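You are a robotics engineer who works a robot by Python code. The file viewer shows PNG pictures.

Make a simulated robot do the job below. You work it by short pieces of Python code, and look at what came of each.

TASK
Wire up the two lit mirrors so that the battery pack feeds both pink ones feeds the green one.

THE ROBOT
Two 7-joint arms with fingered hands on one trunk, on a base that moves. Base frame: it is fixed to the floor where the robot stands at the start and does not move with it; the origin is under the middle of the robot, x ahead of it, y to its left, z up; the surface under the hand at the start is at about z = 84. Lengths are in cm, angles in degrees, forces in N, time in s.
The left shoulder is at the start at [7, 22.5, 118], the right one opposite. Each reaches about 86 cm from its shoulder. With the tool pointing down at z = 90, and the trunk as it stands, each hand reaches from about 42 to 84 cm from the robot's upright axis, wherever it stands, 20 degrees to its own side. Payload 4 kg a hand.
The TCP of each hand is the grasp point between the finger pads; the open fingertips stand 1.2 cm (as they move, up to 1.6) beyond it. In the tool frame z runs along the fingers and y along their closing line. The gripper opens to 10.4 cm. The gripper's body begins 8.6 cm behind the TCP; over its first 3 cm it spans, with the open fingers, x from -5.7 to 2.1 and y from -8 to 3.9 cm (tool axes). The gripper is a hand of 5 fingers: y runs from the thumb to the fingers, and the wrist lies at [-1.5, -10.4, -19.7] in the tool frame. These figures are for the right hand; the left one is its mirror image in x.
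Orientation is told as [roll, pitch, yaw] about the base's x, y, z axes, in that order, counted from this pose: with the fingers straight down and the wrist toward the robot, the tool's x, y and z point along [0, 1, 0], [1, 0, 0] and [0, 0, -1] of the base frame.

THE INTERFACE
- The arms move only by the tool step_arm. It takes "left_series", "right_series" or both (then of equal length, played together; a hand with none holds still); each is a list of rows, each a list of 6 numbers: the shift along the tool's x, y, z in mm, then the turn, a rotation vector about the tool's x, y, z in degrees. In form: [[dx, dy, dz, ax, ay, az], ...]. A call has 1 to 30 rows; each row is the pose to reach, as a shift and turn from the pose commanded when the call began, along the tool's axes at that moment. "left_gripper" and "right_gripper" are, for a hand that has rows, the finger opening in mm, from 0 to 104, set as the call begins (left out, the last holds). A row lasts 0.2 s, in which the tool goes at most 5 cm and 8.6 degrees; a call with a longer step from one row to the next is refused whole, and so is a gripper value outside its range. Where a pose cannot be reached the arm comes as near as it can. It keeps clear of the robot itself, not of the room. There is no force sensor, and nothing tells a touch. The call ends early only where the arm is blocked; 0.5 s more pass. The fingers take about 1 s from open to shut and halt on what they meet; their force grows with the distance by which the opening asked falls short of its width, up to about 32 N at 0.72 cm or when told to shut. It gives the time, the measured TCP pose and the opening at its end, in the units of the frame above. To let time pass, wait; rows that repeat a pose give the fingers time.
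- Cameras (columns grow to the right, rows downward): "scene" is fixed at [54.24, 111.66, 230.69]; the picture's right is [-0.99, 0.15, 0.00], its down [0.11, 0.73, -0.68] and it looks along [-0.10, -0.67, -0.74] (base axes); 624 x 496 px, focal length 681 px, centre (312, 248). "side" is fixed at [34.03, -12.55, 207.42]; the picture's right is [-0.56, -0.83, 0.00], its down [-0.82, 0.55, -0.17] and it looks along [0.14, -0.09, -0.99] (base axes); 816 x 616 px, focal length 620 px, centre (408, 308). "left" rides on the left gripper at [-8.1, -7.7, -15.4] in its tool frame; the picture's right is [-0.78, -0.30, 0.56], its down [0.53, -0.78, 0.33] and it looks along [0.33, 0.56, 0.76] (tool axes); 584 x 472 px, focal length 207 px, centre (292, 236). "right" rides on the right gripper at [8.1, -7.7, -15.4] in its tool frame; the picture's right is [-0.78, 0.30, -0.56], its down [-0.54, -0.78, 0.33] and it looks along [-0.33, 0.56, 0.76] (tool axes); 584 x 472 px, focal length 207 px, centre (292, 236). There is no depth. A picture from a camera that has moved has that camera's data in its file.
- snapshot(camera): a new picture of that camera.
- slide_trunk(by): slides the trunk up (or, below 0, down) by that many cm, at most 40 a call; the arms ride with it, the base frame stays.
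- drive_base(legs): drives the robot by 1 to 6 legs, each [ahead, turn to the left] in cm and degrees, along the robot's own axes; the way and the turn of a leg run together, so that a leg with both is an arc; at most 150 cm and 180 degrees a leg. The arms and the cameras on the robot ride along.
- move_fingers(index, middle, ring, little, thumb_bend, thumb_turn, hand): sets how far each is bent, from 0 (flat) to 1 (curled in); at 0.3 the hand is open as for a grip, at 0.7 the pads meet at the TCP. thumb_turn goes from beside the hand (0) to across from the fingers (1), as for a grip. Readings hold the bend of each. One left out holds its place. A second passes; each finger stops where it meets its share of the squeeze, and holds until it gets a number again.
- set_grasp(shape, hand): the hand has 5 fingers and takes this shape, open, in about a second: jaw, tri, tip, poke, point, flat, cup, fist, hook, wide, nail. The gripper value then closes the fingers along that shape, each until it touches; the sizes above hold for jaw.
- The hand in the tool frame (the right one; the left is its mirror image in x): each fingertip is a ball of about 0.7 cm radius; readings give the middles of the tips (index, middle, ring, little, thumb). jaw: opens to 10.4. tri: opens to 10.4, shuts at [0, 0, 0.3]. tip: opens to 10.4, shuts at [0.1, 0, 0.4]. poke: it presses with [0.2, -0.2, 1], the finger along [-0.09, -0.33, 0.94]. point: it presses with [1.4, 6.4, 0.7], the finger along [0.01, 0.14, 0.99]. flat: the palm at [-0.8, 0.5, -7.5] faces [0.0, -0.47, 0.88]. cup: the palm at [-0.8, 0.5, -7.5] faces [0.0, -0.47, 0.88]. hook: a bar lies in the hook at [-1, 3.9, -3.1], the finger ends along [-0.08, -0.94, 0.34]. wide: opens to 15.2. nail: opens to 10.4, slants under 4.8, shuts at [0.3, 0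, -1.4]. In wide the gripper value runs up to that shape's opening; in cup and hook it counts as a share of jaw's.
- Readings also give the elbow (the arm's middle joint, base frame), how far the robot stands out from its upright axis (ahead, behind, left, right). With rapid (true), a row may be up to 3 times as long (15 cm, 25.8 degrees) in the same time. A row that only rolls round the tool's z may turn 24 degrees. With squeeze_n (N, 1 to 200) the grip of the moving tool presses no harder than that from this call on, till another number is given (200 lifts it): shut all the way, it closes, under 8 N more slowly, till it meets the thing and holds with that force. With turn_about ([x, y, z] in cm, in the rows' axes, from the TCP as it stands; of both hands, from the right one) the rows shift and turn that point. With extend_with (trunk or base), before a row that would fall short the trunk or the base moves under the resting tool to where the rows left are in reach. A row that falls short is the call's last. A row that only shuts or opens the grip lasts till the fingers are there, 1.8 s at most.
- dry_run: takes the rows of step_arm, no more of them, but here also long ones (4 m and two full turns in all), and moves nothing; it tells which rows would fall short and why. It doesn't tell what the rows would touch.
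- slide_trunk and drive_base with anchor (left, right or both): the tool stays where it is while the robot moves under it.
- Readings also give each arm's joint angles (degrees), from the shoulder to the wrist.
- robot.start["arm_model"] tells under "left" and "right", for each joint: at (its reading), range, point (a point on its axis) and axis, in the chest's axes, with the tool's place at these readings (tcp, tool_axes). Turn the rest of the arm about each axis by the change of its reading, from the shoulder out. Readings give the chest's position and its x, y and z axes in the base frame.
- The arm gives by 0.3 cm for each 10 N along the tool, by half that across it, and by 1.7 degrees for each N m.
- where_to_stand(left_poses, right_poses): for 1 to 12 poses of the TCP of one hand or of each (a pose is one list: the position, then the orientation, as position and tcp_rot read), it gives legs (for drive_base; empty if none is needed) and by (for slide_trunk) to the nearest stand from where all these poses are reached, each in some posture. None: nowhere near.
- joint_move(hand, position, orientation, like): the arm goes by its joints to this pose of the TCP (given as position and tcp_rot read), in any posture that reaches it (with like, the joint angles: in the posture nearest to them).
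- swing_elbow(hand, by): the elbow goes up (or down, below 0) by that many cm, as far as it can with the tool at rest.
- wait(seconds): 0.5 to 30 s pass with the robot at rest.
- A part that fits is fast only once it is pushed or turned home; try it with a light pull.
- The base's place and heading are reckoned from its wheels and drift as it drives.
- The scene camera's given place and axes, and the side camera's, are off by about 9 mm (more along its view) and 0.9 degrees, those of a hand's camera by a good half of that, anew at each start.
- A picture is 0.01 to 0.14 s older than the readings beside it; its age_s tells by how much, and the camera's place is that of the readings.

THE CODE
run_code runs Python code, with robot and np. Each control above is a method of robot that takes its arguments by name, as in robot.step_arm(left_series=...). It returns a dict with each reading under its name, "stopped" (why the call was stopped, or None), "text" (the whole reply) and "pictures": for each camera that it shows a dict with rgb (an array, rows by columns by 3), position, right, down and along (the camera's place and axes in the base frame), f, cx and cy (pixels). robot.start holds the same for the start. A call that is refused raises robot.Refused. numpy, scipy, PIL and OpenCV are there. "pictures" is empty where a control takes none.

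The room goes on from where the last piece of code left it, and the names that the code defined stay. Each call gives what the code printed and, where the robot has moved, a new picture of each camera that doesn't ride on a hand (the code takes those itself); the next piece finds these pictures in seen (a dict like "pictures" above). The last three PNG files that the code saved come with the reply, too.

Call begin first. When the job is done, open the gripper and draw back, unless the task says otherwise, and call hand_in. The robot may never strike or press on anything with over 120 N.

Request:
begin()

```text
The code runs in /workdir/runs/start0.
clock: 0.0
left_position: [50.92, -1.88, 113.14]
left_tcp_rot: [0.0, 0.0, 0.0]
left_opening: 10.35
left_shape: jaw
left_bend: [0.3, 0.3, 0.3, 0.3, 0.3, 0.97]
left_fingertips: [[-0.58, 5.74, 0.33], [1.1, 5.94, 0.39], [2.8, 6.02, -0.01], [4.35, 5.62, -1.89], [0.02, -5.89, 0.2]]
left_joint angles: [90.9, 12.0, -63.9, 102.7, 56.9, -111.4, 75.9]
left_elbow: [39.77, 27.31, 119.34]
right_position: [33.31, -51.21, 122.39]
right_tcp_rot: [0.1, 0.0, 0.0]
right_opening: 10.36
right_shape: jaw
right_bend: [0.3, 0.3, 0.3, 0.3, 0.3, 0.97]
right_fingertips: [[0.55, 5.79, 0.38], [-1.14, 5.9, 0.36], [-2.81, 5.84, 0.01], [-4.28, 5.65, -1.9], [0.02, -5.94, 0.25]]
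right_joint angles: [58.0, 117.8, -26.9, 106.0, 114.2, -80.1, 2.3]
right_elbow: [-4.32, -52.04, 126.82]
trunk travel left (down, up): [-67.5, 26.5]
robot x, y, heading: [-0.12, -0.23, -0.1]
stands out: [58.5, 27.0, 34.1, 59.4]
chest position: [0.03, -0.09, 117.81]
chest axes: [[1.0, 0.0, -0.0001], [0.0, 1.0, 0.0002], [0.0001, -0.0002, 1.0]]
at 0 s; pictures: scene, side
```

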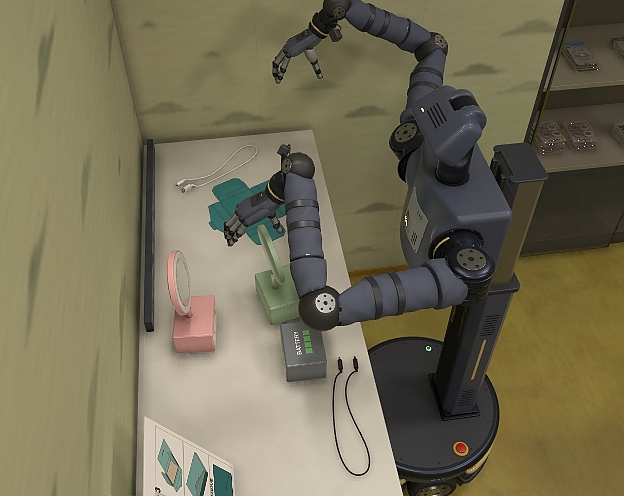

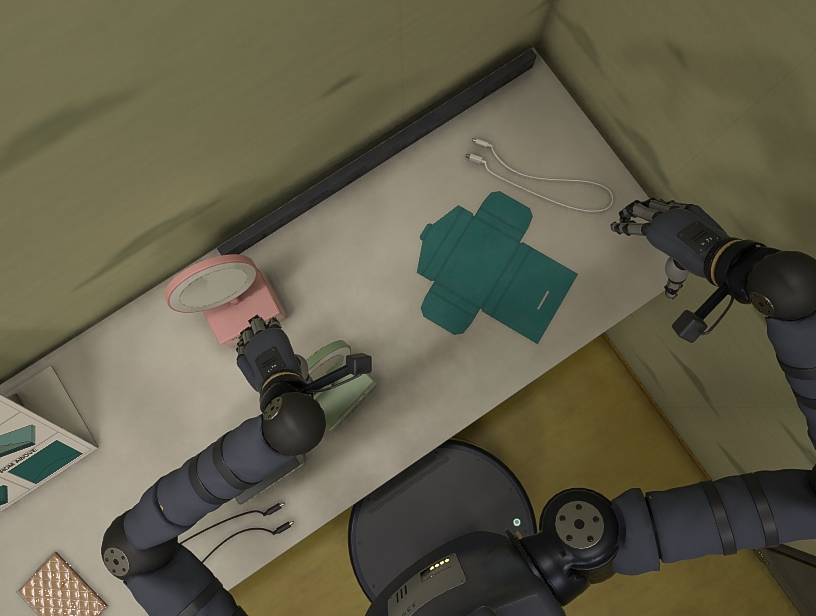

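```python
from PIL import Image
import numpy as np, json
print(robot.start.keys())
print(robot.start['text'])
print(robot.start['arm_model'])
def save(p,name,scale=1,crop=None):
    im=Image.fromarray(p['rgb'])
    if crop: im=im.crop(crop)
    if scale!=1: im=im.resize((int(im.width*scale),int(im.height*scale)),Image.LANCZOS)
    im.save(name)
r=robot.snapshot(camera='left'); print(r['text']); L=r['pictures']['left']
r=robot.snapshot(camera='right'); R=r['pictures']['right']
save(L,'l.png',2); save(R,'r.png',2)
save(robot.start['pictures']['scene'],'s.png',4,(140,200,400,490))
```

```text
dict_keys(['stopped', 'text', 'clock', 'left_position', 'left_tcp_rot', 'left_opening', 'left_shape', 'left_bend', 'left_fingertips', 'left_joint angles', 'left_elbow', 'right_position', 'right_tcp_rot', 'right_opening', 'right_shape', 'right_bend', 'right_fingertips', 'right_joint angles', 'right_elbow', 'trunk travel left (down, up)', 'robot x, y, heading', 'stands out', 'chest position', 'chest axes', 'pictures', 'arm_model'])
clock: 0.0
left_position: [50.92, -1.88, 113.14]
left_tcp_rot: [0.0, 0.0, 0.0]
left_opening: 10.35
left_shape: jaw
left_bend: [0.3, 0.3, 0.3, 0.3, 0.3, 0.97]
left_fingertips: [[-0.58, 5.74, 0.33], [1.1, 5.94, 0.39], [2.8, 6.02, -0.01], [4.35, 5.62, -1.89], [0.02, -5.89, 0.2]]
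left_joint angles: [90.9, 12.0, -63.9, 102.7, 56.9, -111.4, 75.9]
left_elbow: [39.77, 27.31, 119.34]
right_position: [33.31, -51.21, 122.39]
right_tcp_rot: [0.1, 0.0, 0.0]
right_opening: 10.36
right_shape: jaw
right_bend: [0.3, 0.3, 0.3, 0.3, 0.3, 0.97]
right_fingertips: [[0.55, 5.79, 0.38], [-1.14, 5.9, 0.36], [-2.81, 5.84, 0.01], [-4.28, 5.65, -1.9], [0.02, -5.94, 0.25]]
right_joint angles: [58.0, 117.8, -26.9, 106.0, 114.2, -80.1, 2.3]
right_elbow: [-4.32, -52.04, 126.82]
trunk travel left (down, up): [-67.5, 26.5]
robot x, y, heading: [-0.12, -0.23, -0.1]
stands out: [58.5, 27.0, 34.1, 59.4]
chest position: [0.03, -0.09, 117.81]
chest axes: [[1.0, 0.0, -0.0001], [0.0, 1.0, 0.0002], [0.0001, -0.0002, 1.0]]
{'left': {'at': [90.87, 12.02, -63.93, 102.72, 56.87, -111.44, 75.94], 'range': [[-66.0, 170.0], [-23.0, 147.0], [-147.0, 147.0], [2.0, 144.0], [-164.0, 164.0], [-115.0, 115.0], [-172.0, 172.0]], 'point': [[6.98, 15.52, 0.0], [6.98, 22.52, 0.0], [16.66, 24.58, 0.15], [39.62, 27.64, 1.38], [41.21, 18.7, 5.85], [40.38, -0.33, 14.88], [43.69, -0.33, 10.49]], 'axis': [[0.0, -1.0, 0.0002], [-0.0153, 0.0002, 0.9999], [-0.978, -0.2083, -0.0149], [0.1053, -0.4299, -0.8967], [0.0394, 0.9028, -0.4282], [-0.7747, -0.2431, -0.5838], [-0.6019, 0.0001, 0.7986]], 'slides': [False, False, False, False, False, False, False], 'tcp': [50.83, -1.83, -4.84], 'tool_axes': [[0.0, 1.0, -0.0002], [1.0, 0.0, 0.0001], [0.0001, -0.0002, -1.0]]}, 'right': {'at': [58.03, 117.82, -26.94, 106.0, 114.21, -80.1, 2.32], 'range': [[-66.0, 170.0], [-23.0, 147.0], [-147.0, 147.0], [2.0, 144.0], [-164.0, 164.0], [-115.0, 115.0], [-172.0, 172.0]], 'point': [[6.98, -15.48, 0.01], [6.98, -22.48, 0.01], [3.06, -31.23, 2.46], [-4.46, -52.09, 9.26], [4.05, -53.5, 14.55], [22.81, -52.64, 24.14], [26.11, -52.64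, 19.75]], 'axis': [[0.0, -1.0, 0.0002], [-0.5294, -0.0002, -0.8484], [-0.3959, -0.8844, 0.2472], [-0.4291, 0.4161, 0.8017], [0.8896, 0.0407, 0.455], [0.033, -0.9991, 0.0248], [0.6018, 0.0001, -0.7987]], 'slides': [False, False, False, False, False, False, False], 'tcp': [33.25, -51.14, 4.41], 'tool_axes': [[-0.0006, 1.0, -0.0004], [1.0, 0.0006, 0.0], [0.0, -0.0004, -1.0]]}}
taken
at 0 s; pictures: l.png, r.png, s.png
```

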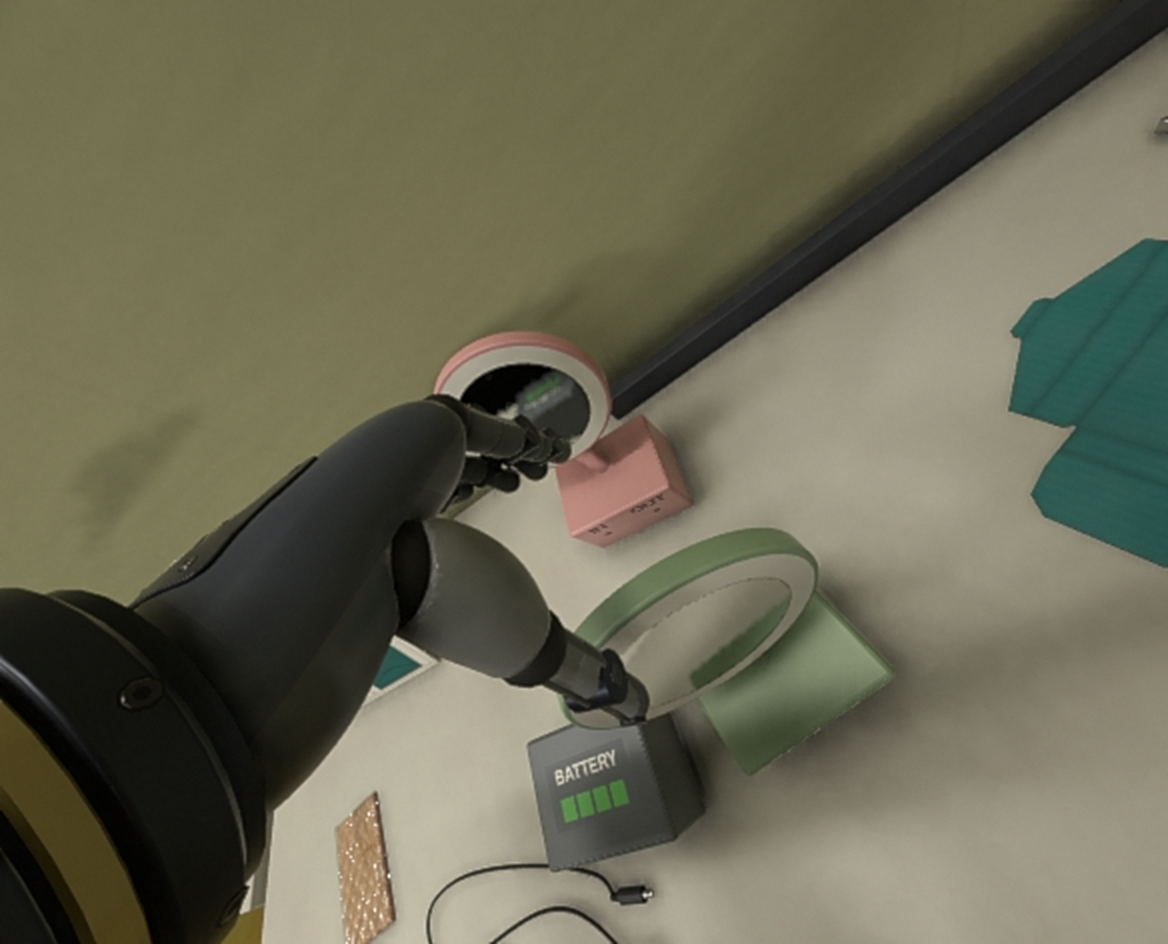

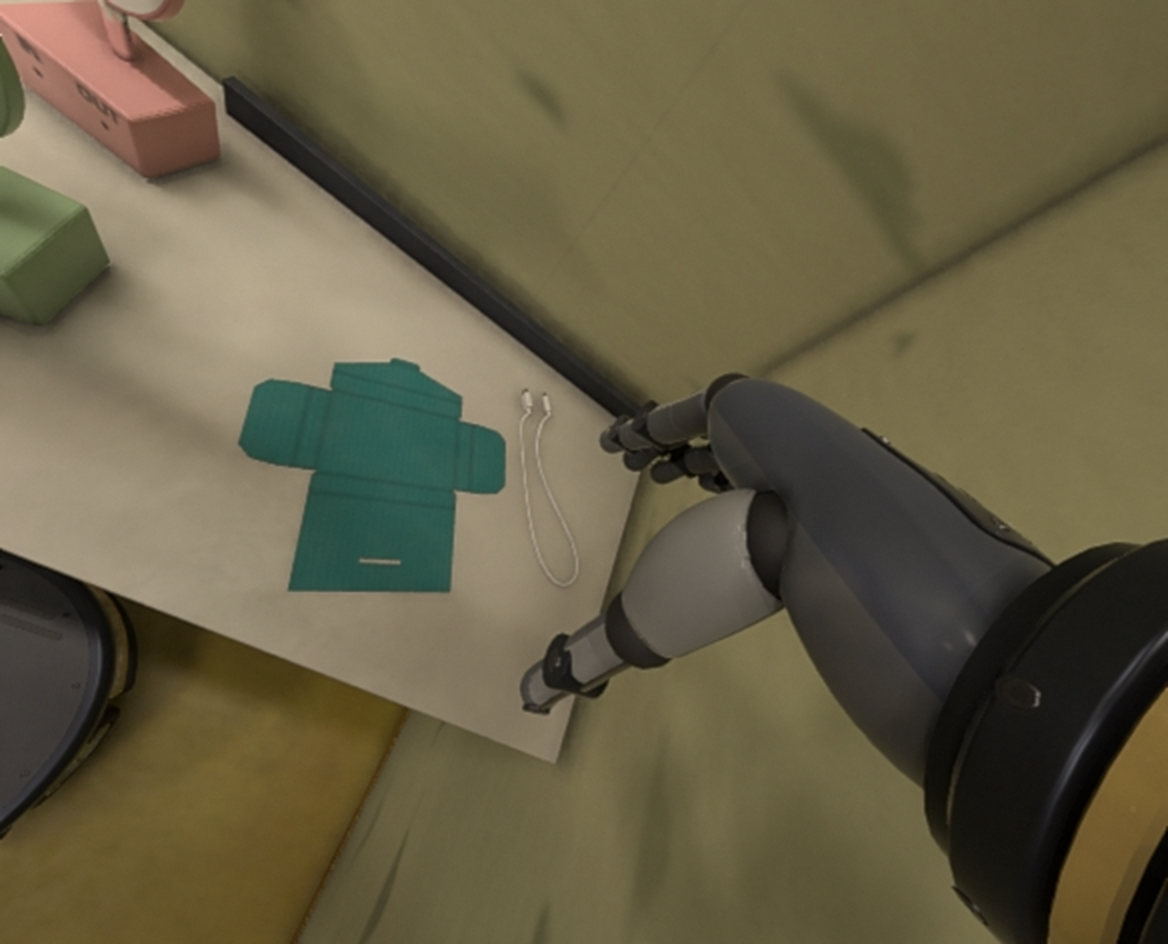

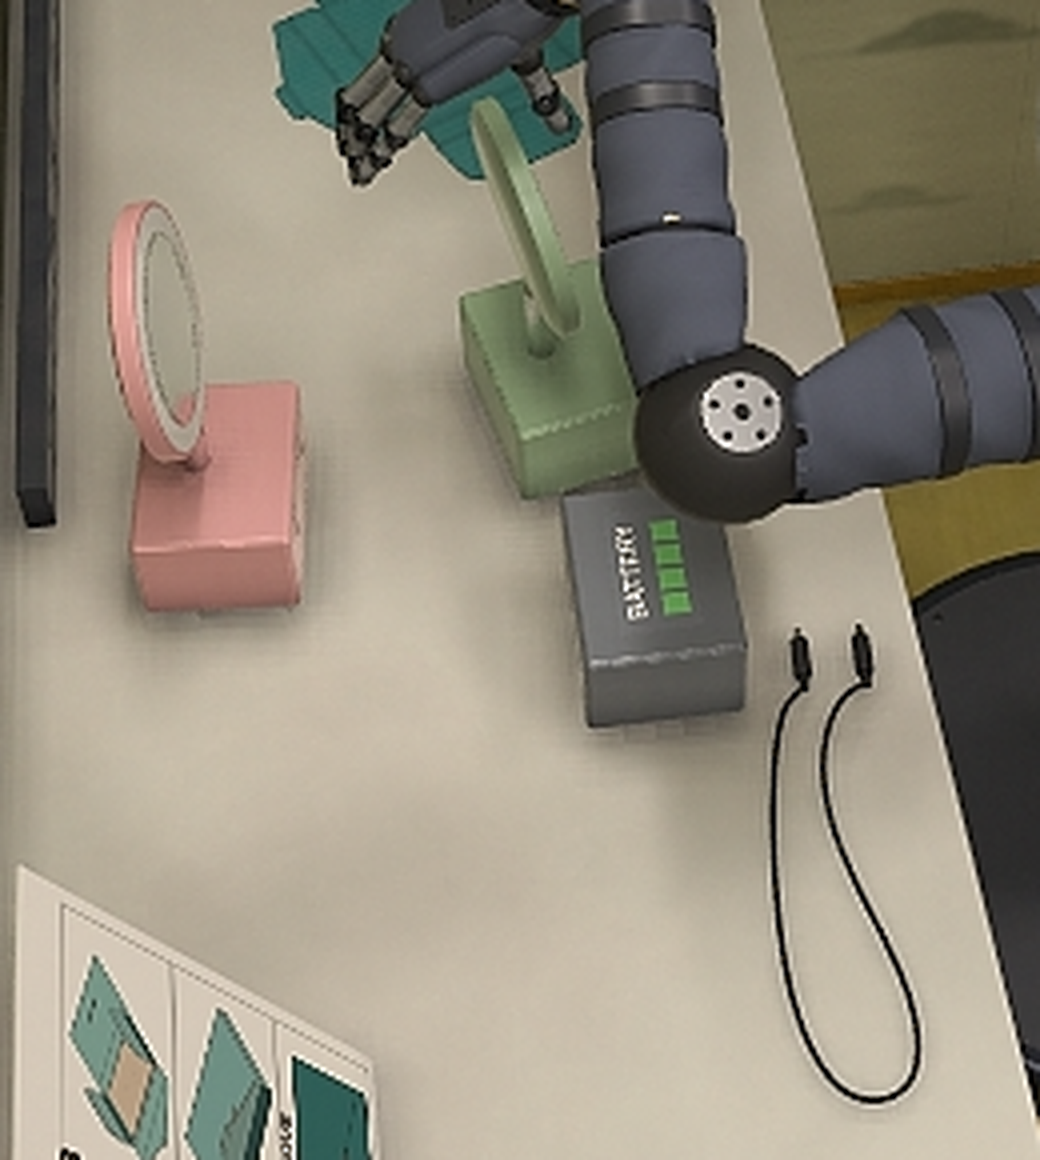

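```python
from scipy.spatial.transform import Rotation as Rot, Slerp
import cv2, time
np.set_printoptions(precision=2,suppress=True,linewidth=150)
R0=np.array([[0,1,0],[1,0,0],[0,0,-1.]]).T
def rpy2R(rpy): return Rot.from_euler('xyz',rpy,degrees=True).as_matrix()@R0
def R2rpy(R): return Rot.from_matrix(R@R0.T).as_euler('xyz',degrees=True)
def ray(p,u,v):
    d=np.array(p['along'])+np.array(p['right'])*(u-p['cx'])/p['f']+np.array(p['down'])*(v-p['cy'])/p['f']
    return np.array(p['position'],float),d/np.linalg.norm(d)
def onz(p,u,v,z=84):
    o,d=ray(p,u,v); return o+d*(z-o[2])/d[2]
def proj(p,X):
    X=np.asarray(X,float)-np.array(p['position']); z=X@np.array(p['along'])
    return np.stack([p['cx']+p['f']*(X@np.array(p['right']))/z,p['cy']+p['f']*(X@np.array(p['down']))/z],-1)
def tri(obs):
    A=np.zeros((3,3));b=np.zeros(3)
    for p,u,v in obs:
        o,d=ray(p,u,v);M=np.eye(3)-np.outer(d,d);A+=M;b+=M@o
    X=np.linalg.solve(A,b)
    return X,[np.round(proj(p,X)-[u,v],1) for p,u,v in obs]
S0=robot.start['pictures']['scene'];D0=robot.start['pictures']['side']
print({k:v for k,v in S0.items() if k!='rgb'})
print({k:v for k,v in L.items() if k!='rgb'})
for n,(u,v) in dict(tblFarR=(535,47),tblNearR=(665,293),near2=(230,590),wp1=(481,142),wp2=(475,158),wloop=(612,195),bp1=(275,508),bp2=(285,527),back0=(0,385)).items():
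    print(n,onz(D0,u,v))
for n,(u,v) in dict(pinkL1=(176,352),pinkL2=(215,351),green1=(271,324),bat1=(287,381),bat2=(326,377),bp1=(340,364),bp2=(355.5,364),bloop=(358,475),edge=(402,494),edge2=(312,130),wp1=(180,182),wp2=(188,188)).items():
    print(n,onz(S0,u,v))
print(tri([(S0,176+3,182),(D0,481,142)]))
print(tri([(S0,340,364),(D0,275,508),(L,316,447)]))
print(tri([(S0,312,130),(R,278,381)]))
```

```text
{'position': array([ 54.24, 111.66, 230.69]), 'right': array([-0.99,  0.15,  0.  ]), 'down': array([ 0.11,  0.73, -0.68]), 'along': array([-0.1 , -0.67, -0.74]), 'f': 681.4, 'cx': 312.0, 'cy': 248.0, 'age_s': 0.089}
{'position': array([ 43.05, -10.06, 128.68]), 'right': array([-0.3 , -0.78, -0.56]), 'down': array([-0.78,  0.53, -0.33]), 'along': array([ 0.55,  0.33, -0.76]), 'f': 207.3, 'cx': 292.0, 'cy': 236.0, 'age_s': 0.042}
tblFarR [ 83.87 -79.62  84.  ]
tblNearR [ 24.93 -69.35  84.  ]
near2 [25.82 33.26 84.  ]
wp1 [ 72.47 -57.19  84.  ]
wp2 [ 70.25 -54.08  84.  ]
wloop [ 47.56 -73.06  84.  ]
bp1 [33.64 18.44 84.  ]
bp2 [29.62 18.71 84.  ]
back0 [83.96 51.13 84.  ]
pinkL1 [74.24  8.85 84.  ]
pinkL2 [64.33 10.01 84.  ]
green1 [49.19  3.62 84.  ]
bat1 [47.12 21.54 84.  ]
bat2 [37.37 21.83 84.  ]
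bp1 [33.26 18.59 84.  ]
bp2 [29.38 19.17 84.  ]
bloop [34.36 47.95 84.  ]
edge [25.64 53.64 84.  ]
edge2 [ 26.2 -77.1  84. ]
wp1 [ 72.11 -56.62  84.  ]
wp2 [ 69.64 -53.37  84.  ]
(array([ 72.57, -57.37,  83.43]), [array([-0.2, -0.1]), array([0.1, 0.4])])
(array([33.33, 18.88, 85.06]), [array([ 0. , -1.4]), array([-2.3,  3.6]), array([ 1.9, -4. ])])
(array([ 25.6 , -78.01,  83.12]), [array([1.3, 0.3]), array([ 1.1, -1.8])])
at 0 s; pictures: none, as the robot has not moved
```

```python
for uv in [(520,255),(624,240),(624,495),(624,300),(350,275)]:
    print(uv,onz(S0,*uv,0))
ST={'last':robot.start}
CMD={}
def upd(r):
    if 'left_position' in r: ST['last']=r
    if r.get('stopped'): print('STOPPED:',r['stopped'])
    return r
def meas(h):
    r=ST['last']; return np.array(r[h+'_position'],float),rpy2R(r[h+'_tcp_rot'])
def sync(h=None):
    for k in ([h] if h else ['left','right']): CMD[k]=meas(k)
sync()
def mkrows(h,way,step=3.0,ang=7.0,hold=0):
    p0,Rr=CMD[h]; rows=[]; pa,Ra=p0,Rr
    for pb,Rb in way:
        pb=np.array(pb,float)
        if Rb is None: Rb=Ra
        rv=Rot.from_matrix(Ra.T@Rb).as_rotvec()
        n=int(max(1,np.ceil(np.linalg.norm(pb-pa)/step-1e-6),np.ceil(np.degrees(np.linalg.norm(rv))/ang-1e-6)))
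        for i in range(1,n+1):
            t=i/n; rows.append((pa+(pb-pa)*t,Ra@Rot.from_rotvec(rv*t).as_matrix()))
        pa,Ra=pb,Rb
    rows+= [rows[-1]]*hold
    return rows
def rel(h,poses):
    p0,Rr=CMD[h]
    return [[float(x) for x in list(Rr.T@(p-p0)*10)+list(Rot.from_matrix(Rr.T@R).as_rotvec(degrees=True))] for p,R in poses]
def path(h,way,step=3.0,ang=7.0,hold=0,grip=None,verbose=True,**kw):
    rows=mkrows(h,way,step,ang,hold)
    while rows:
        ch,rows=rows[:30],rows[30:]
        a={h+'_series':rel(h,ch)}
        if grip is not None: a[h+'_gripper']=grip; grip=None
        r=upd(robot.step_arm(**a,**kw))
        CMD[h]=ch[-1]
        if r.get('stopped'):
            print(r['text'][:600]); sync(h); break
    if verbose: show(h)
    return r
def go(h,p=None,R=None,**kw):
    if p is None: p=CMD[h][0]
    if R is not None and np.shape(R)==(3,): R=rpy2R(R)
    return path(h,[(p,R)],**kw)
def show(h):
    r=ST['last']; p,R=meas(h)
    print(h,'p',p,'rpy',r[h+'_tcp_rot'],'err',p-CMD[h][0],round(float(np.degrees(Rot.from_matrix(CMD[h][1].T@R).magnitude())),1),'open',r[h+'_opening'],'elb',r[h+'_elbow'],'q',r[h+'_joint angles'],'t',r['clock'])
def dry(h,way,step=3.0,ang=7.0):
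    way=[(p,rpy2R(R) if R is not None and np.shape(R)==(3,) else R) for p,R in way]
    rows=mkrows(h,way,step,ang)
    if len(rows)>30: rows=mkrows(h,way,step*3,ang*3)
    r=robot.dry_run(**{h+'_series':rel(h,rows)}); print(r['text']); return r
def snap(c):
    r=robot.snapshot(camera=c); return r['pictures'][c]
print(robot.where_to_stand(left_poses=[[30,19,86,0,0,0]])['text'])
```

```text
(520, 255) [-70.09 -80.15   0.  ]
(624, 240) [-121.24  -82.05    0.  ]
(624, 495) [-66.41  32.01   0.  ]
(624, 300) [-105.16  -48.61   -0.  ]
(350, 275) [  8.75 -79.78   0.  ]
legs: []
by: 10.0
at 0 s; pictures: scene, side
```

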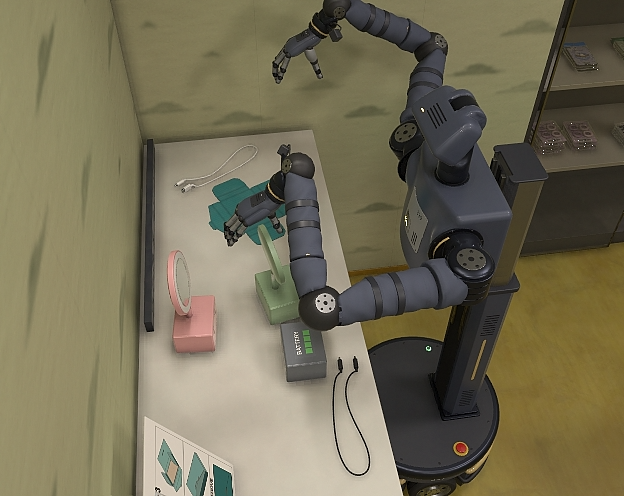

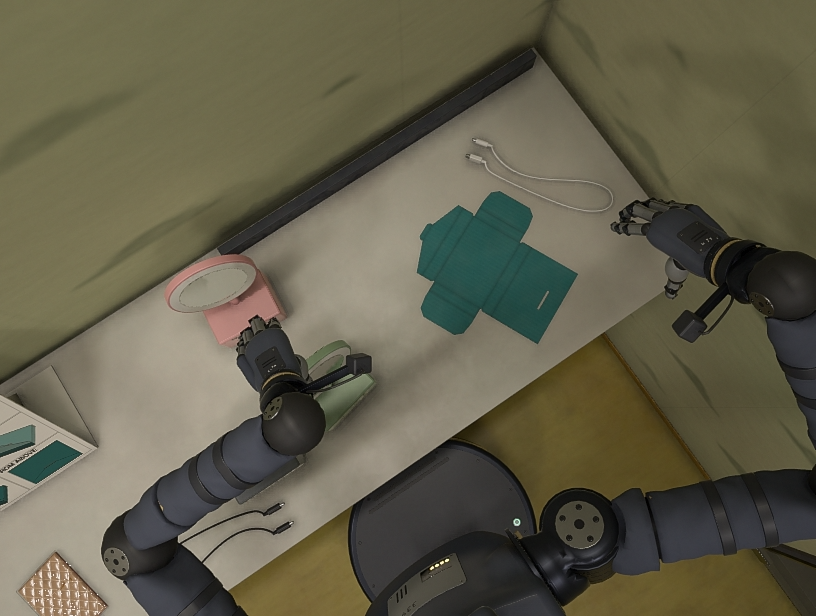

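```python
go('left',CMD['left'][0]+[0,0,6])
r=upd(robot.drive_base(legs=[[-22,0]])); print(r['text']); sync()
L=snap('left'); save(L,'l.png',2)
```

```text
left p [ 50.68  -2.02 119.1 ] rpy [0.1, 0.0, 0.0] err [-0.24 -0.14 -0.04] 0.1 open 10.35 elb [38.57, 27.95, 126.83] q [104.4, 13.0, -69.0, 96.8, 69.1, -107.0, 76.5] t 0.9
clock: 3.0
left_position: [28.6, -2.15, 119.01]
left_tcp_rot: [0.0, 0.0, -0.1]
left_opening: 10.35
left_shape: jaw
left_bend: [0.3, 0.3, 0.3, 0.3, 0.3, 0.97]
left_fingertips: [[-0.58, 5.74, 0.33], [1.1, 5.94, 0.39], [2.8, 6.02, -0.01], [4.35, 5.62, -1.89], [0.02, -5.89, 0.2]]
left_joint angles: [104.3, 13.1, -68.9, 96.9, 69.0, -107.1, 76.5]
left_elbow: [16.67, 28.22, 126.71]
right_position: [11.19, -51.28, 122.42]
right_tcp_rot: [0.1, -0.1, -0.1]
right_opening: 10.36
right_shape: jaw
right_bend: [0.3, 0.3, 0.3, 0.3, 0.3, 0.97]
right_fingertips: [[0.55, 5.79, 0.38], [-1.14, 5.9, 0.36], [-2.81, 5.84, 0.01], [-4.28, 5.65, -1.9], [0.02, -5.94, 0.25]]
right_joint angles: [58.1, 117.8, -27.1, 106.0, 114.2, -80.0, 2.3]
right_elbow: [-26.14, -52.25, 127.28]
trunk travel left (down, up): [-67.6, 26.4]
robot x, y, heading: [-22.37, 0.05, -0.2]
stands out: [58.2, 27.0, 34.7, 59.4]
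chest position: [-22.07, -0.06, 118.12]
chest axes: [[1.0, -0.0025, 0.0013], [0.0025, 1.0, 0.0002], [-0.0013, -0.0002, 1.0]]
at 3 s; pictures: scene, side, l.png
```

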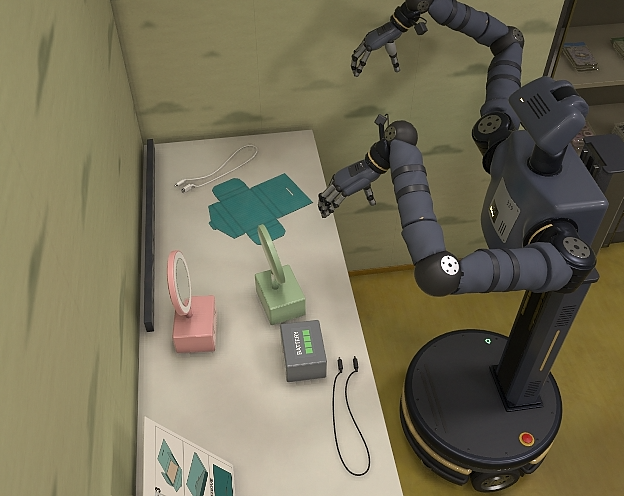

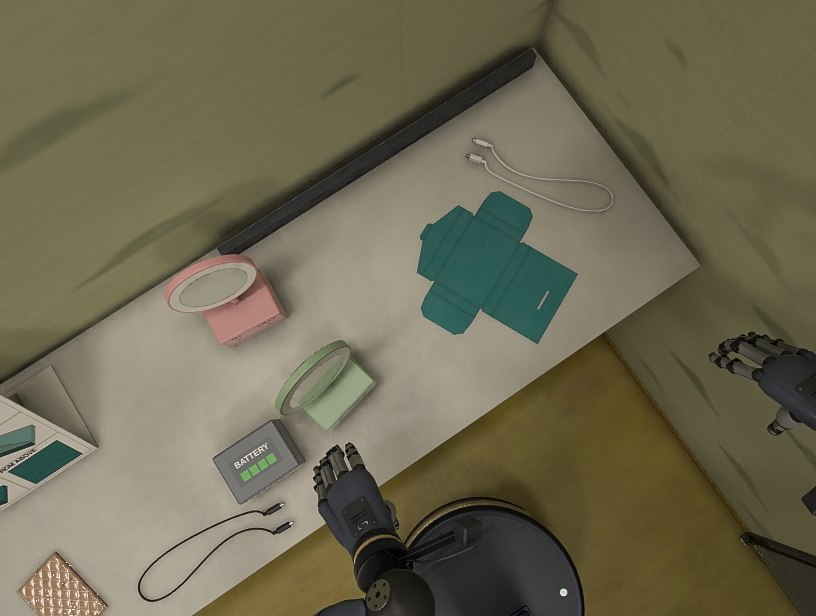

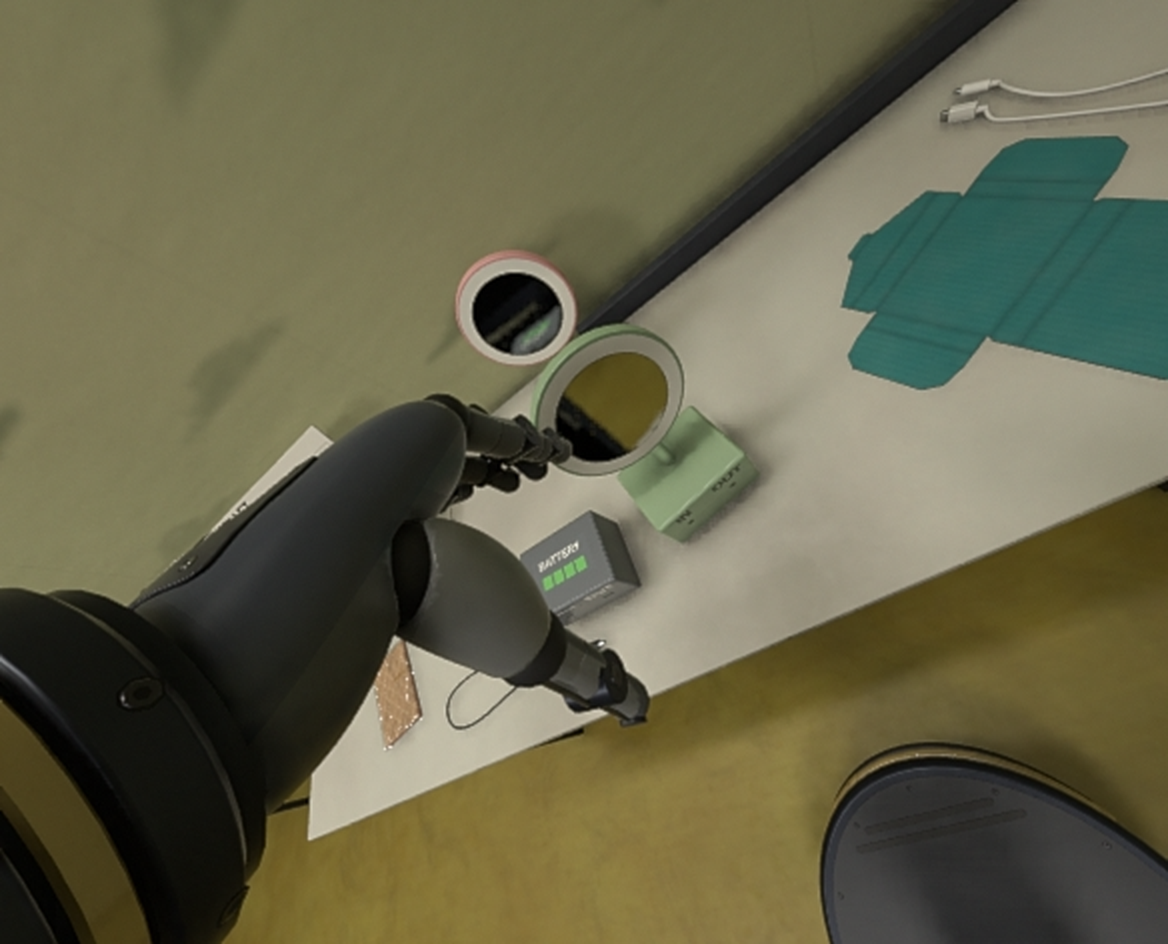

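```python
S1=seen['scene'];D1=seen['side']
r=dry('left',[([28,20,112],[0,-30,0]),([36,20,99],[0,-55,0])])
```

```text
every row is in reach
left fingertips at the last pose, as now bent (base frame): [[39.8, 19.4, 103.6], [39.9, 21.1, 103.6], [39.6, 22.8, 104.0], [37.9, 24.3, 104.8], [33.0, 20.0, 94.1]]
at 3 s; pictures: scene, side
```

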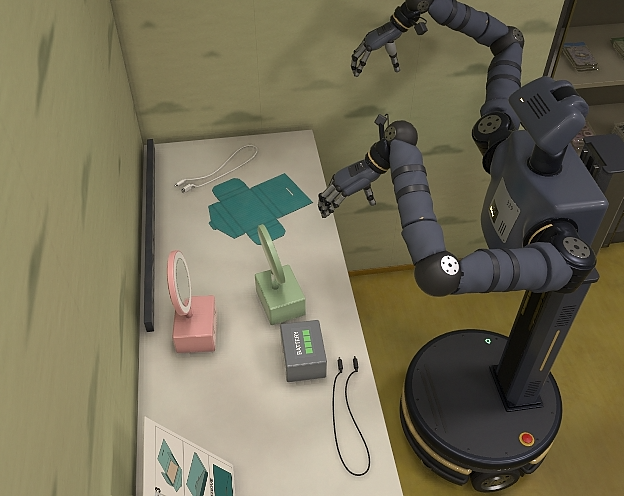

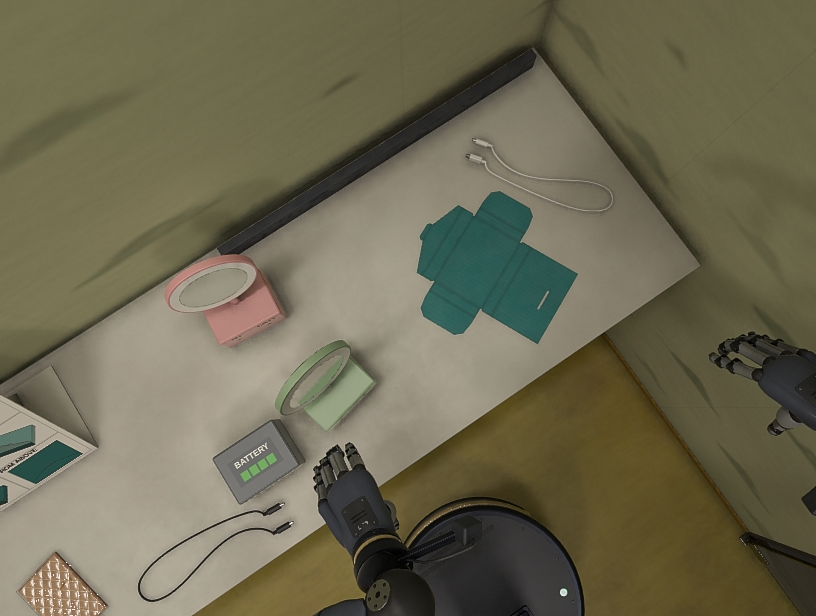

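```python
r=upd(robot.set_grasp(shape='nail',hand='left')); print(r['left_fingertips'],r['left_bend'])
path('left',[([28,20,112],rpy2R([0,-30,0])),([36,22,99],rpy2R([0,-55,0]))],grip=20)
r=ST['last'];print(r['left_fingertips'],r['left_bend'])
L2=snap('left'); save(L2,'l.png',2)
```

```text
[[-0.1, 5.78, 0.23], [0.91, -0.42, -4.62], [2.51, -0.77, -4.99], [3.69, -0.84, -5.5], [0.02, -5.89, 0.2]] [0.31, 0.92, 0.92, 0.92, 0.3, 0.97]
left p [36.23 21.89 98.96] rpy [-0.2, -54.9, 0.3] err [ 0.23 -0.11 -0.04] 0.2 open 2.07 elb [1.37, 50.47, 110.24] q [65.6, 61.2, -95.0, 125.3, -33.0, -69.1, 106.0] t 7.2
[[-0.34, 1.79, -1.44], [0.89, -0.39, -4.68], [2.53, -0.78, -5.53], [3.62, -0.85, -6.15], [-0.27, -1.87, -1.55]] [0.72, 0.93, 0.95, 0.96, 0.5, 1.0]
at 7 s; pictures: scene, side, l.png
```

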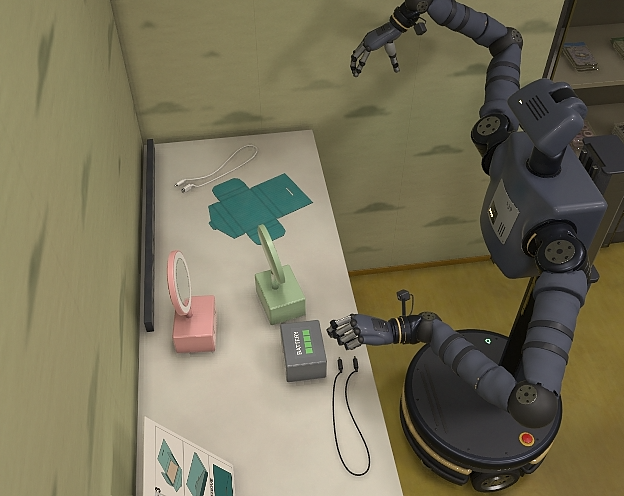

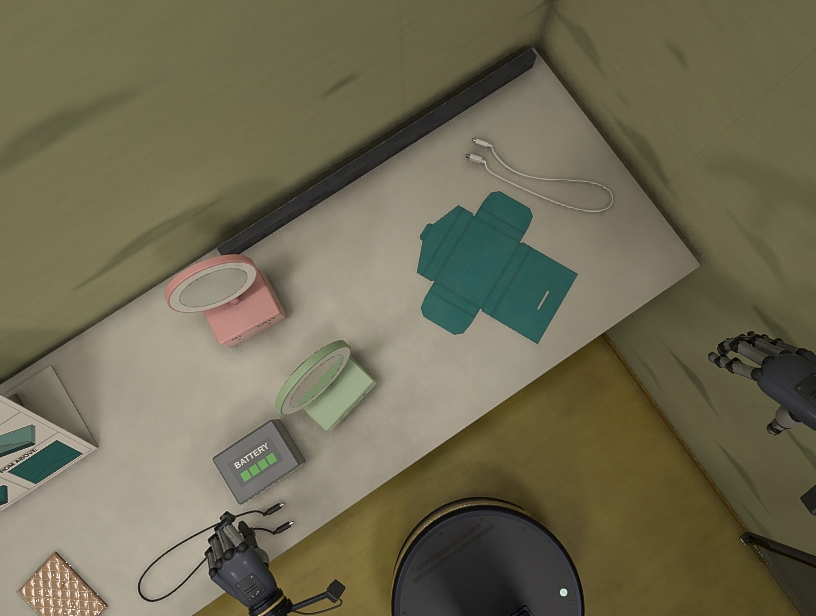

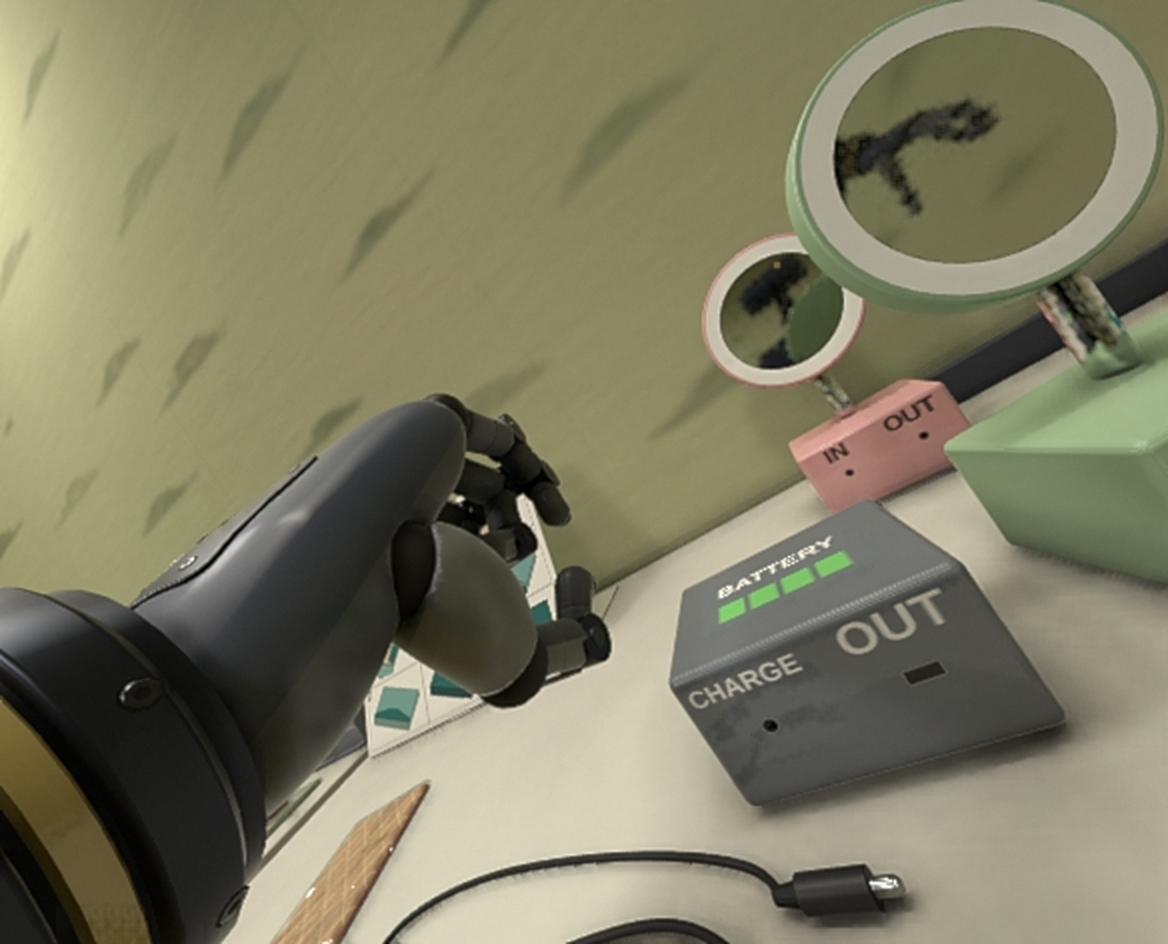

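```python
go('left',[31,22,98],[0,-30,0])
L3=snap('left'); save(L3,'l1.png',2)
go('left',[31,7,95],[0,-50,0])
L4=snap('left'); save(L4,'l2.png',2)
```

```text
left p [31.25 22.05 98.  ] rpy [0.1, -29.9, 0.1] err [0.25 0.05 0.  ] 0.2 open 2.07 elb [0.08, 51.79, 114.08] q [75.4, 66.0, -92.0, 134.8, 7.1, -69.0, 88.3] t 8.5
left p [31.15  6.85 94.85] rpy [0.2, -50.2, -0.2] err [ 0.15 -0.15 -0.15] 0.2 open 2.07 elb [10.49, 39.02, 104.62] q [62.7, 33.6, -100.7, 123.9, -30.2, -94.6, 97.6] t 10.2
at 10 s; pictures: scene, side, l1.png, l2.png
```

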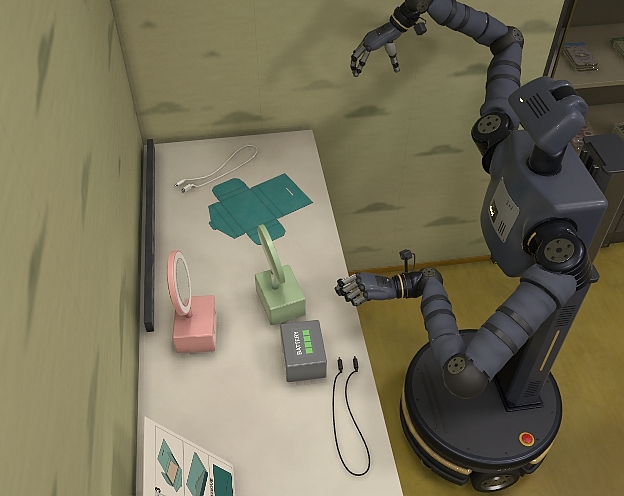

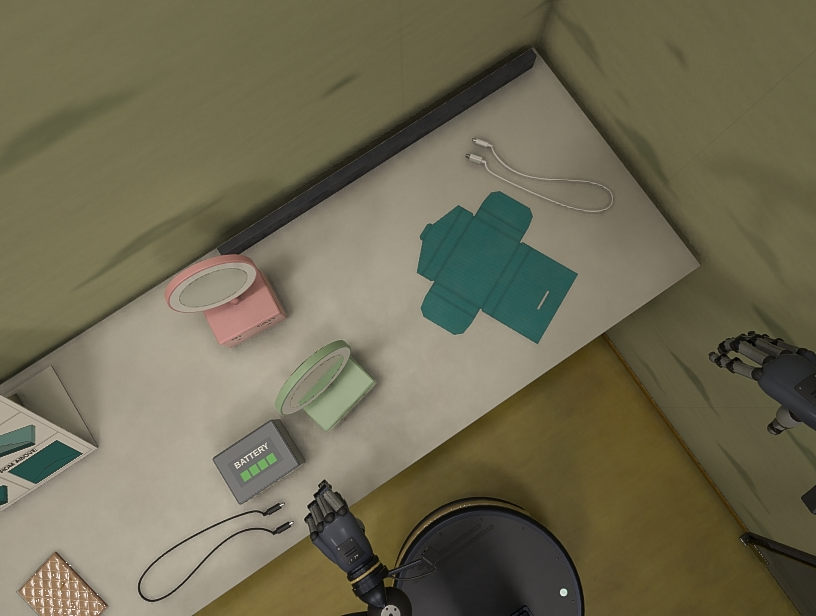

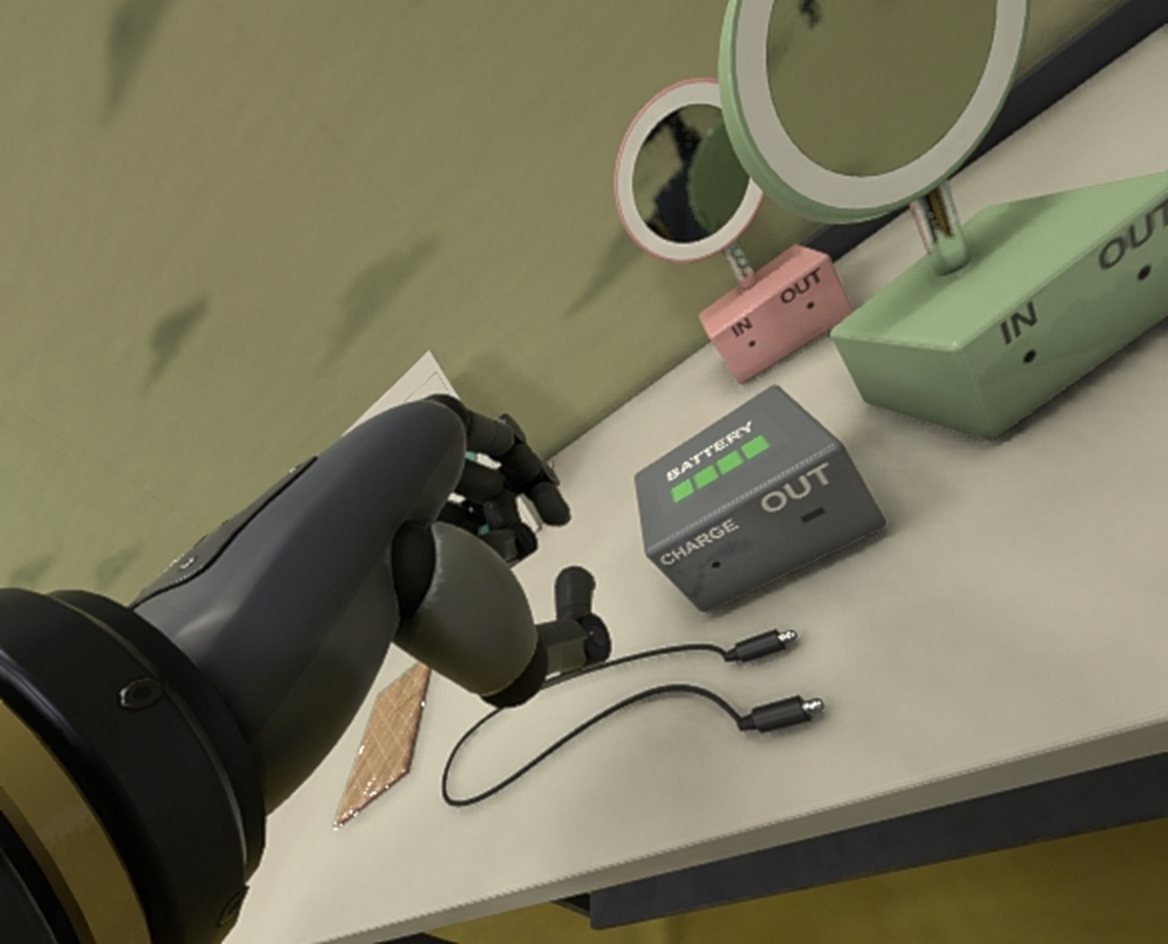

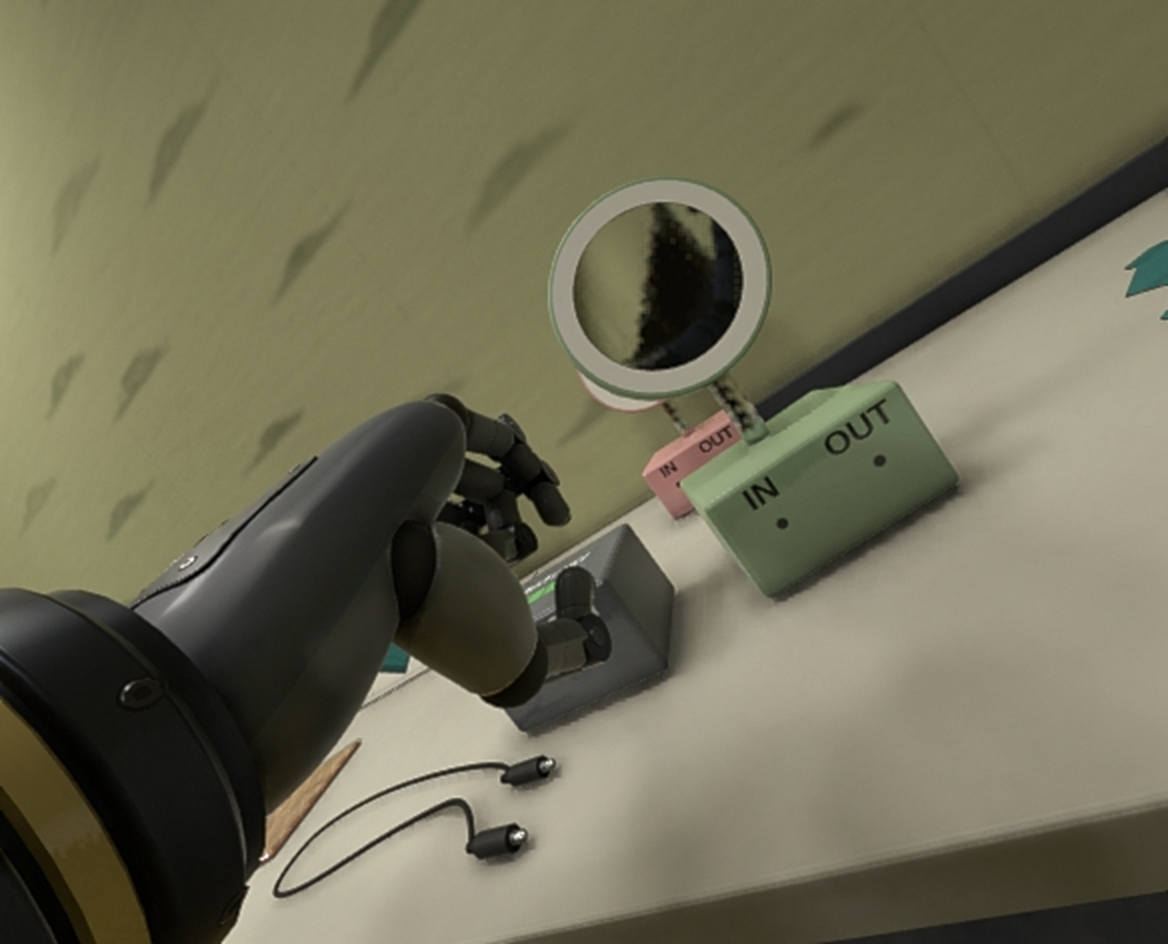

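```python
print(repr(L2['right'].tolist()),L2['position'].tolist())
def blob(p,u,v,rad=6,dark=True):
    g=p['rgb'].astype(float).mean(2); H,W=g.shape
    for it in range(3):
        ui,vi=int(round(u)),int(round(v))
        if ui<rad+1 or vi<rad+1 or ui>W-rad-2 or vi>H-rad-2: return None
        w=g[vi-rad:vi+rad+1,ui-rad:ui+rad+1]
        yy,xx=np.mgrid[-rad:rad+1,-rad:rad+1]
        bg=np.median(w); d=(bg-w) if dark else (w-bg)
        from scipy import ndimage as ndi
        m=d>0.3*d[(xx**2+yy**2)<=(rad*0.6)**2].max()
        lab,n=ndi.label(m)
        if n==0: return None
        best=min(range(1,n+1),key=lambda k:np.min(np.hypot(xx[lab==k],yy[lab==k]))-0.02*min((lab==k).sum(),20))
        mm=ndi.binary_dilation(lab==best); ww=np.clip(d,0,None)*mm
        u=ui+(ww*xx).sum()/ww.sum(); v=vi+(ww*yy).sum()/ww.sum()
    return np.array([u,v])
obs0=dict(gIN=[(L3,514.5,178),(L4,391,261.5)],gOUT=[(L3,572,136),(L4,440,230)],pIN=[(L2,424.5,236),(L3,376,171.5),(L,304,267)],pOUT=[(L2,461.5,217.5),(L3,405,152.5),(L,328,255)],bCH=[(L2,385,362.5),(L3,358,282)],bOUT=[(L2,462,336),(L3,406.5,257)])
P0={}
for k,o in obs0.items():
    X,e=tri(o);P0[k]=X;print(k,X,e)
save(L2,'a.png',10,(420,290,500,370))
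save(L2,'b.png',10,(380,415,470,470))
```

```text
[0.284, -0.7781, -0.5601] [18.94, 13.77, 101.59]
gIN [39.71 -0.53 88.21] [array([-0.1,  0.6]), array([-0. , -0.5])]
gOUT [41.11 -6.88 88.19] [array([-0.2,  0.6]), array([-0. , -0.5])]
pIN [41.94  9.42 95.15] [array([  6.7, -10.3]), array([15.4,  9.1]), array([-10. ,  -0.4])]
pOUT [42.92  4.79 94.26] [array([ 20.8, -12.3]), array([23. ,  7.3]), array([-17.6,  -0.9])]
bCH [38.65 20.01 86.47] [array([ 0.5, -0.6]), array([-0.3,  0.5])]
bOUT [39.19 12.87 85.94] [array([ 0.1, -0. ]), array([-0.1,  0. ])]
at 10 s; pictures: a.png, b.png
```

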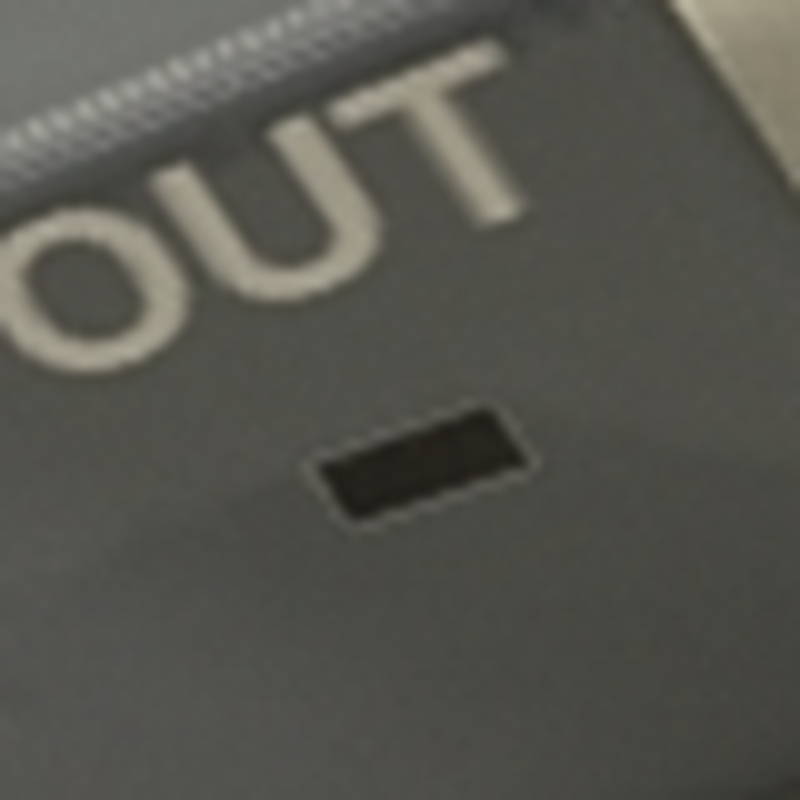

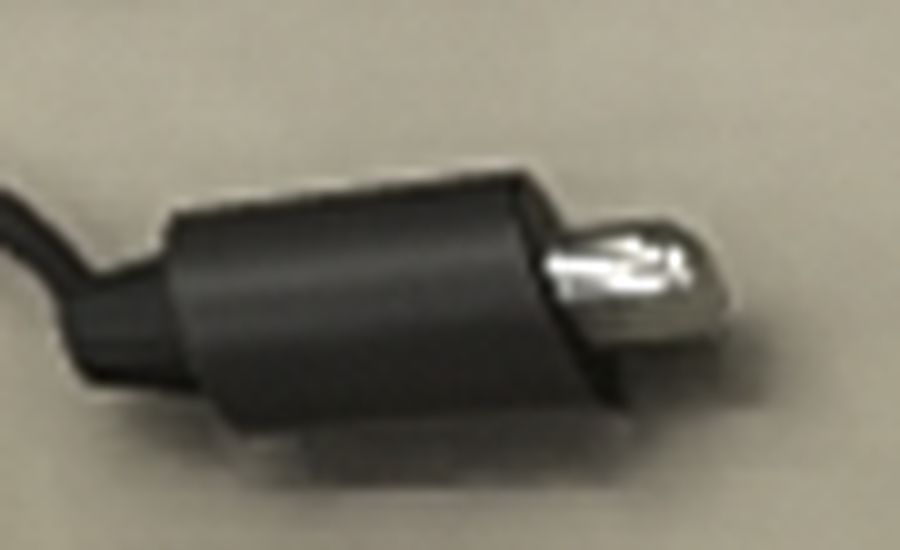

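```python
def snap(c):
    r=robot.snapshot(camera=c); p=dict(r['pictures'][c]); p['cam']=c
    if c in('left','right'): p['meas']=meas(c); p['cmd']=(CMD[c][0].copy(),CMD[c][1].copy()); p['tips']=ST['last'][c+'_fingertips']
    p['base']=ST['last']['robot x, y, heading']
    return p
VL=[]
poses=[([31,7,95],[0,-50,0]),([30,8,94],[0,-35,-30]),([30,10,94],[20,-30,-50]),([30,14,93],[45,0,-80]),([31,20,94],[35,0,-70]),([33,28,95],[10,-35,-25]),([34,30,103],[0,-30,-10]),([30,16,102],[0,-20,15]),([30,12,98],[-20,-45,10])]
for p_,r_ in poses:
    print(p_,r_, end=' ')
r=dry('left',[(p_,r_) for p_,r_ in poses[:5]])
```

```text
[31, 7, 95] [0, -50, 0] [30, 8, 94] [0, -35, -30] [30, 10, 94] [20, -30, -50] [30, 14, 93] [45, 0, -80] [31, 20, 94] [35, 0, -70] [33, 28, 95] [10, -35, -25] [34, 30, 103] [0, -30, -10] [30, 16, 102] [0, -20, 15] [30, 12, 98] [-20, -45, 10] every row is in reach
left fingertips at the last pose, as now bent (base frame): [[30.8, 18.1, 95.0], [29.2, 19.7, 98.4], [29.9, 20.3, 100.0], [30.4, 20.6, 101.1], [29.5, 21.3, 95.1]]
at 10 s; pictures: scene, side
```

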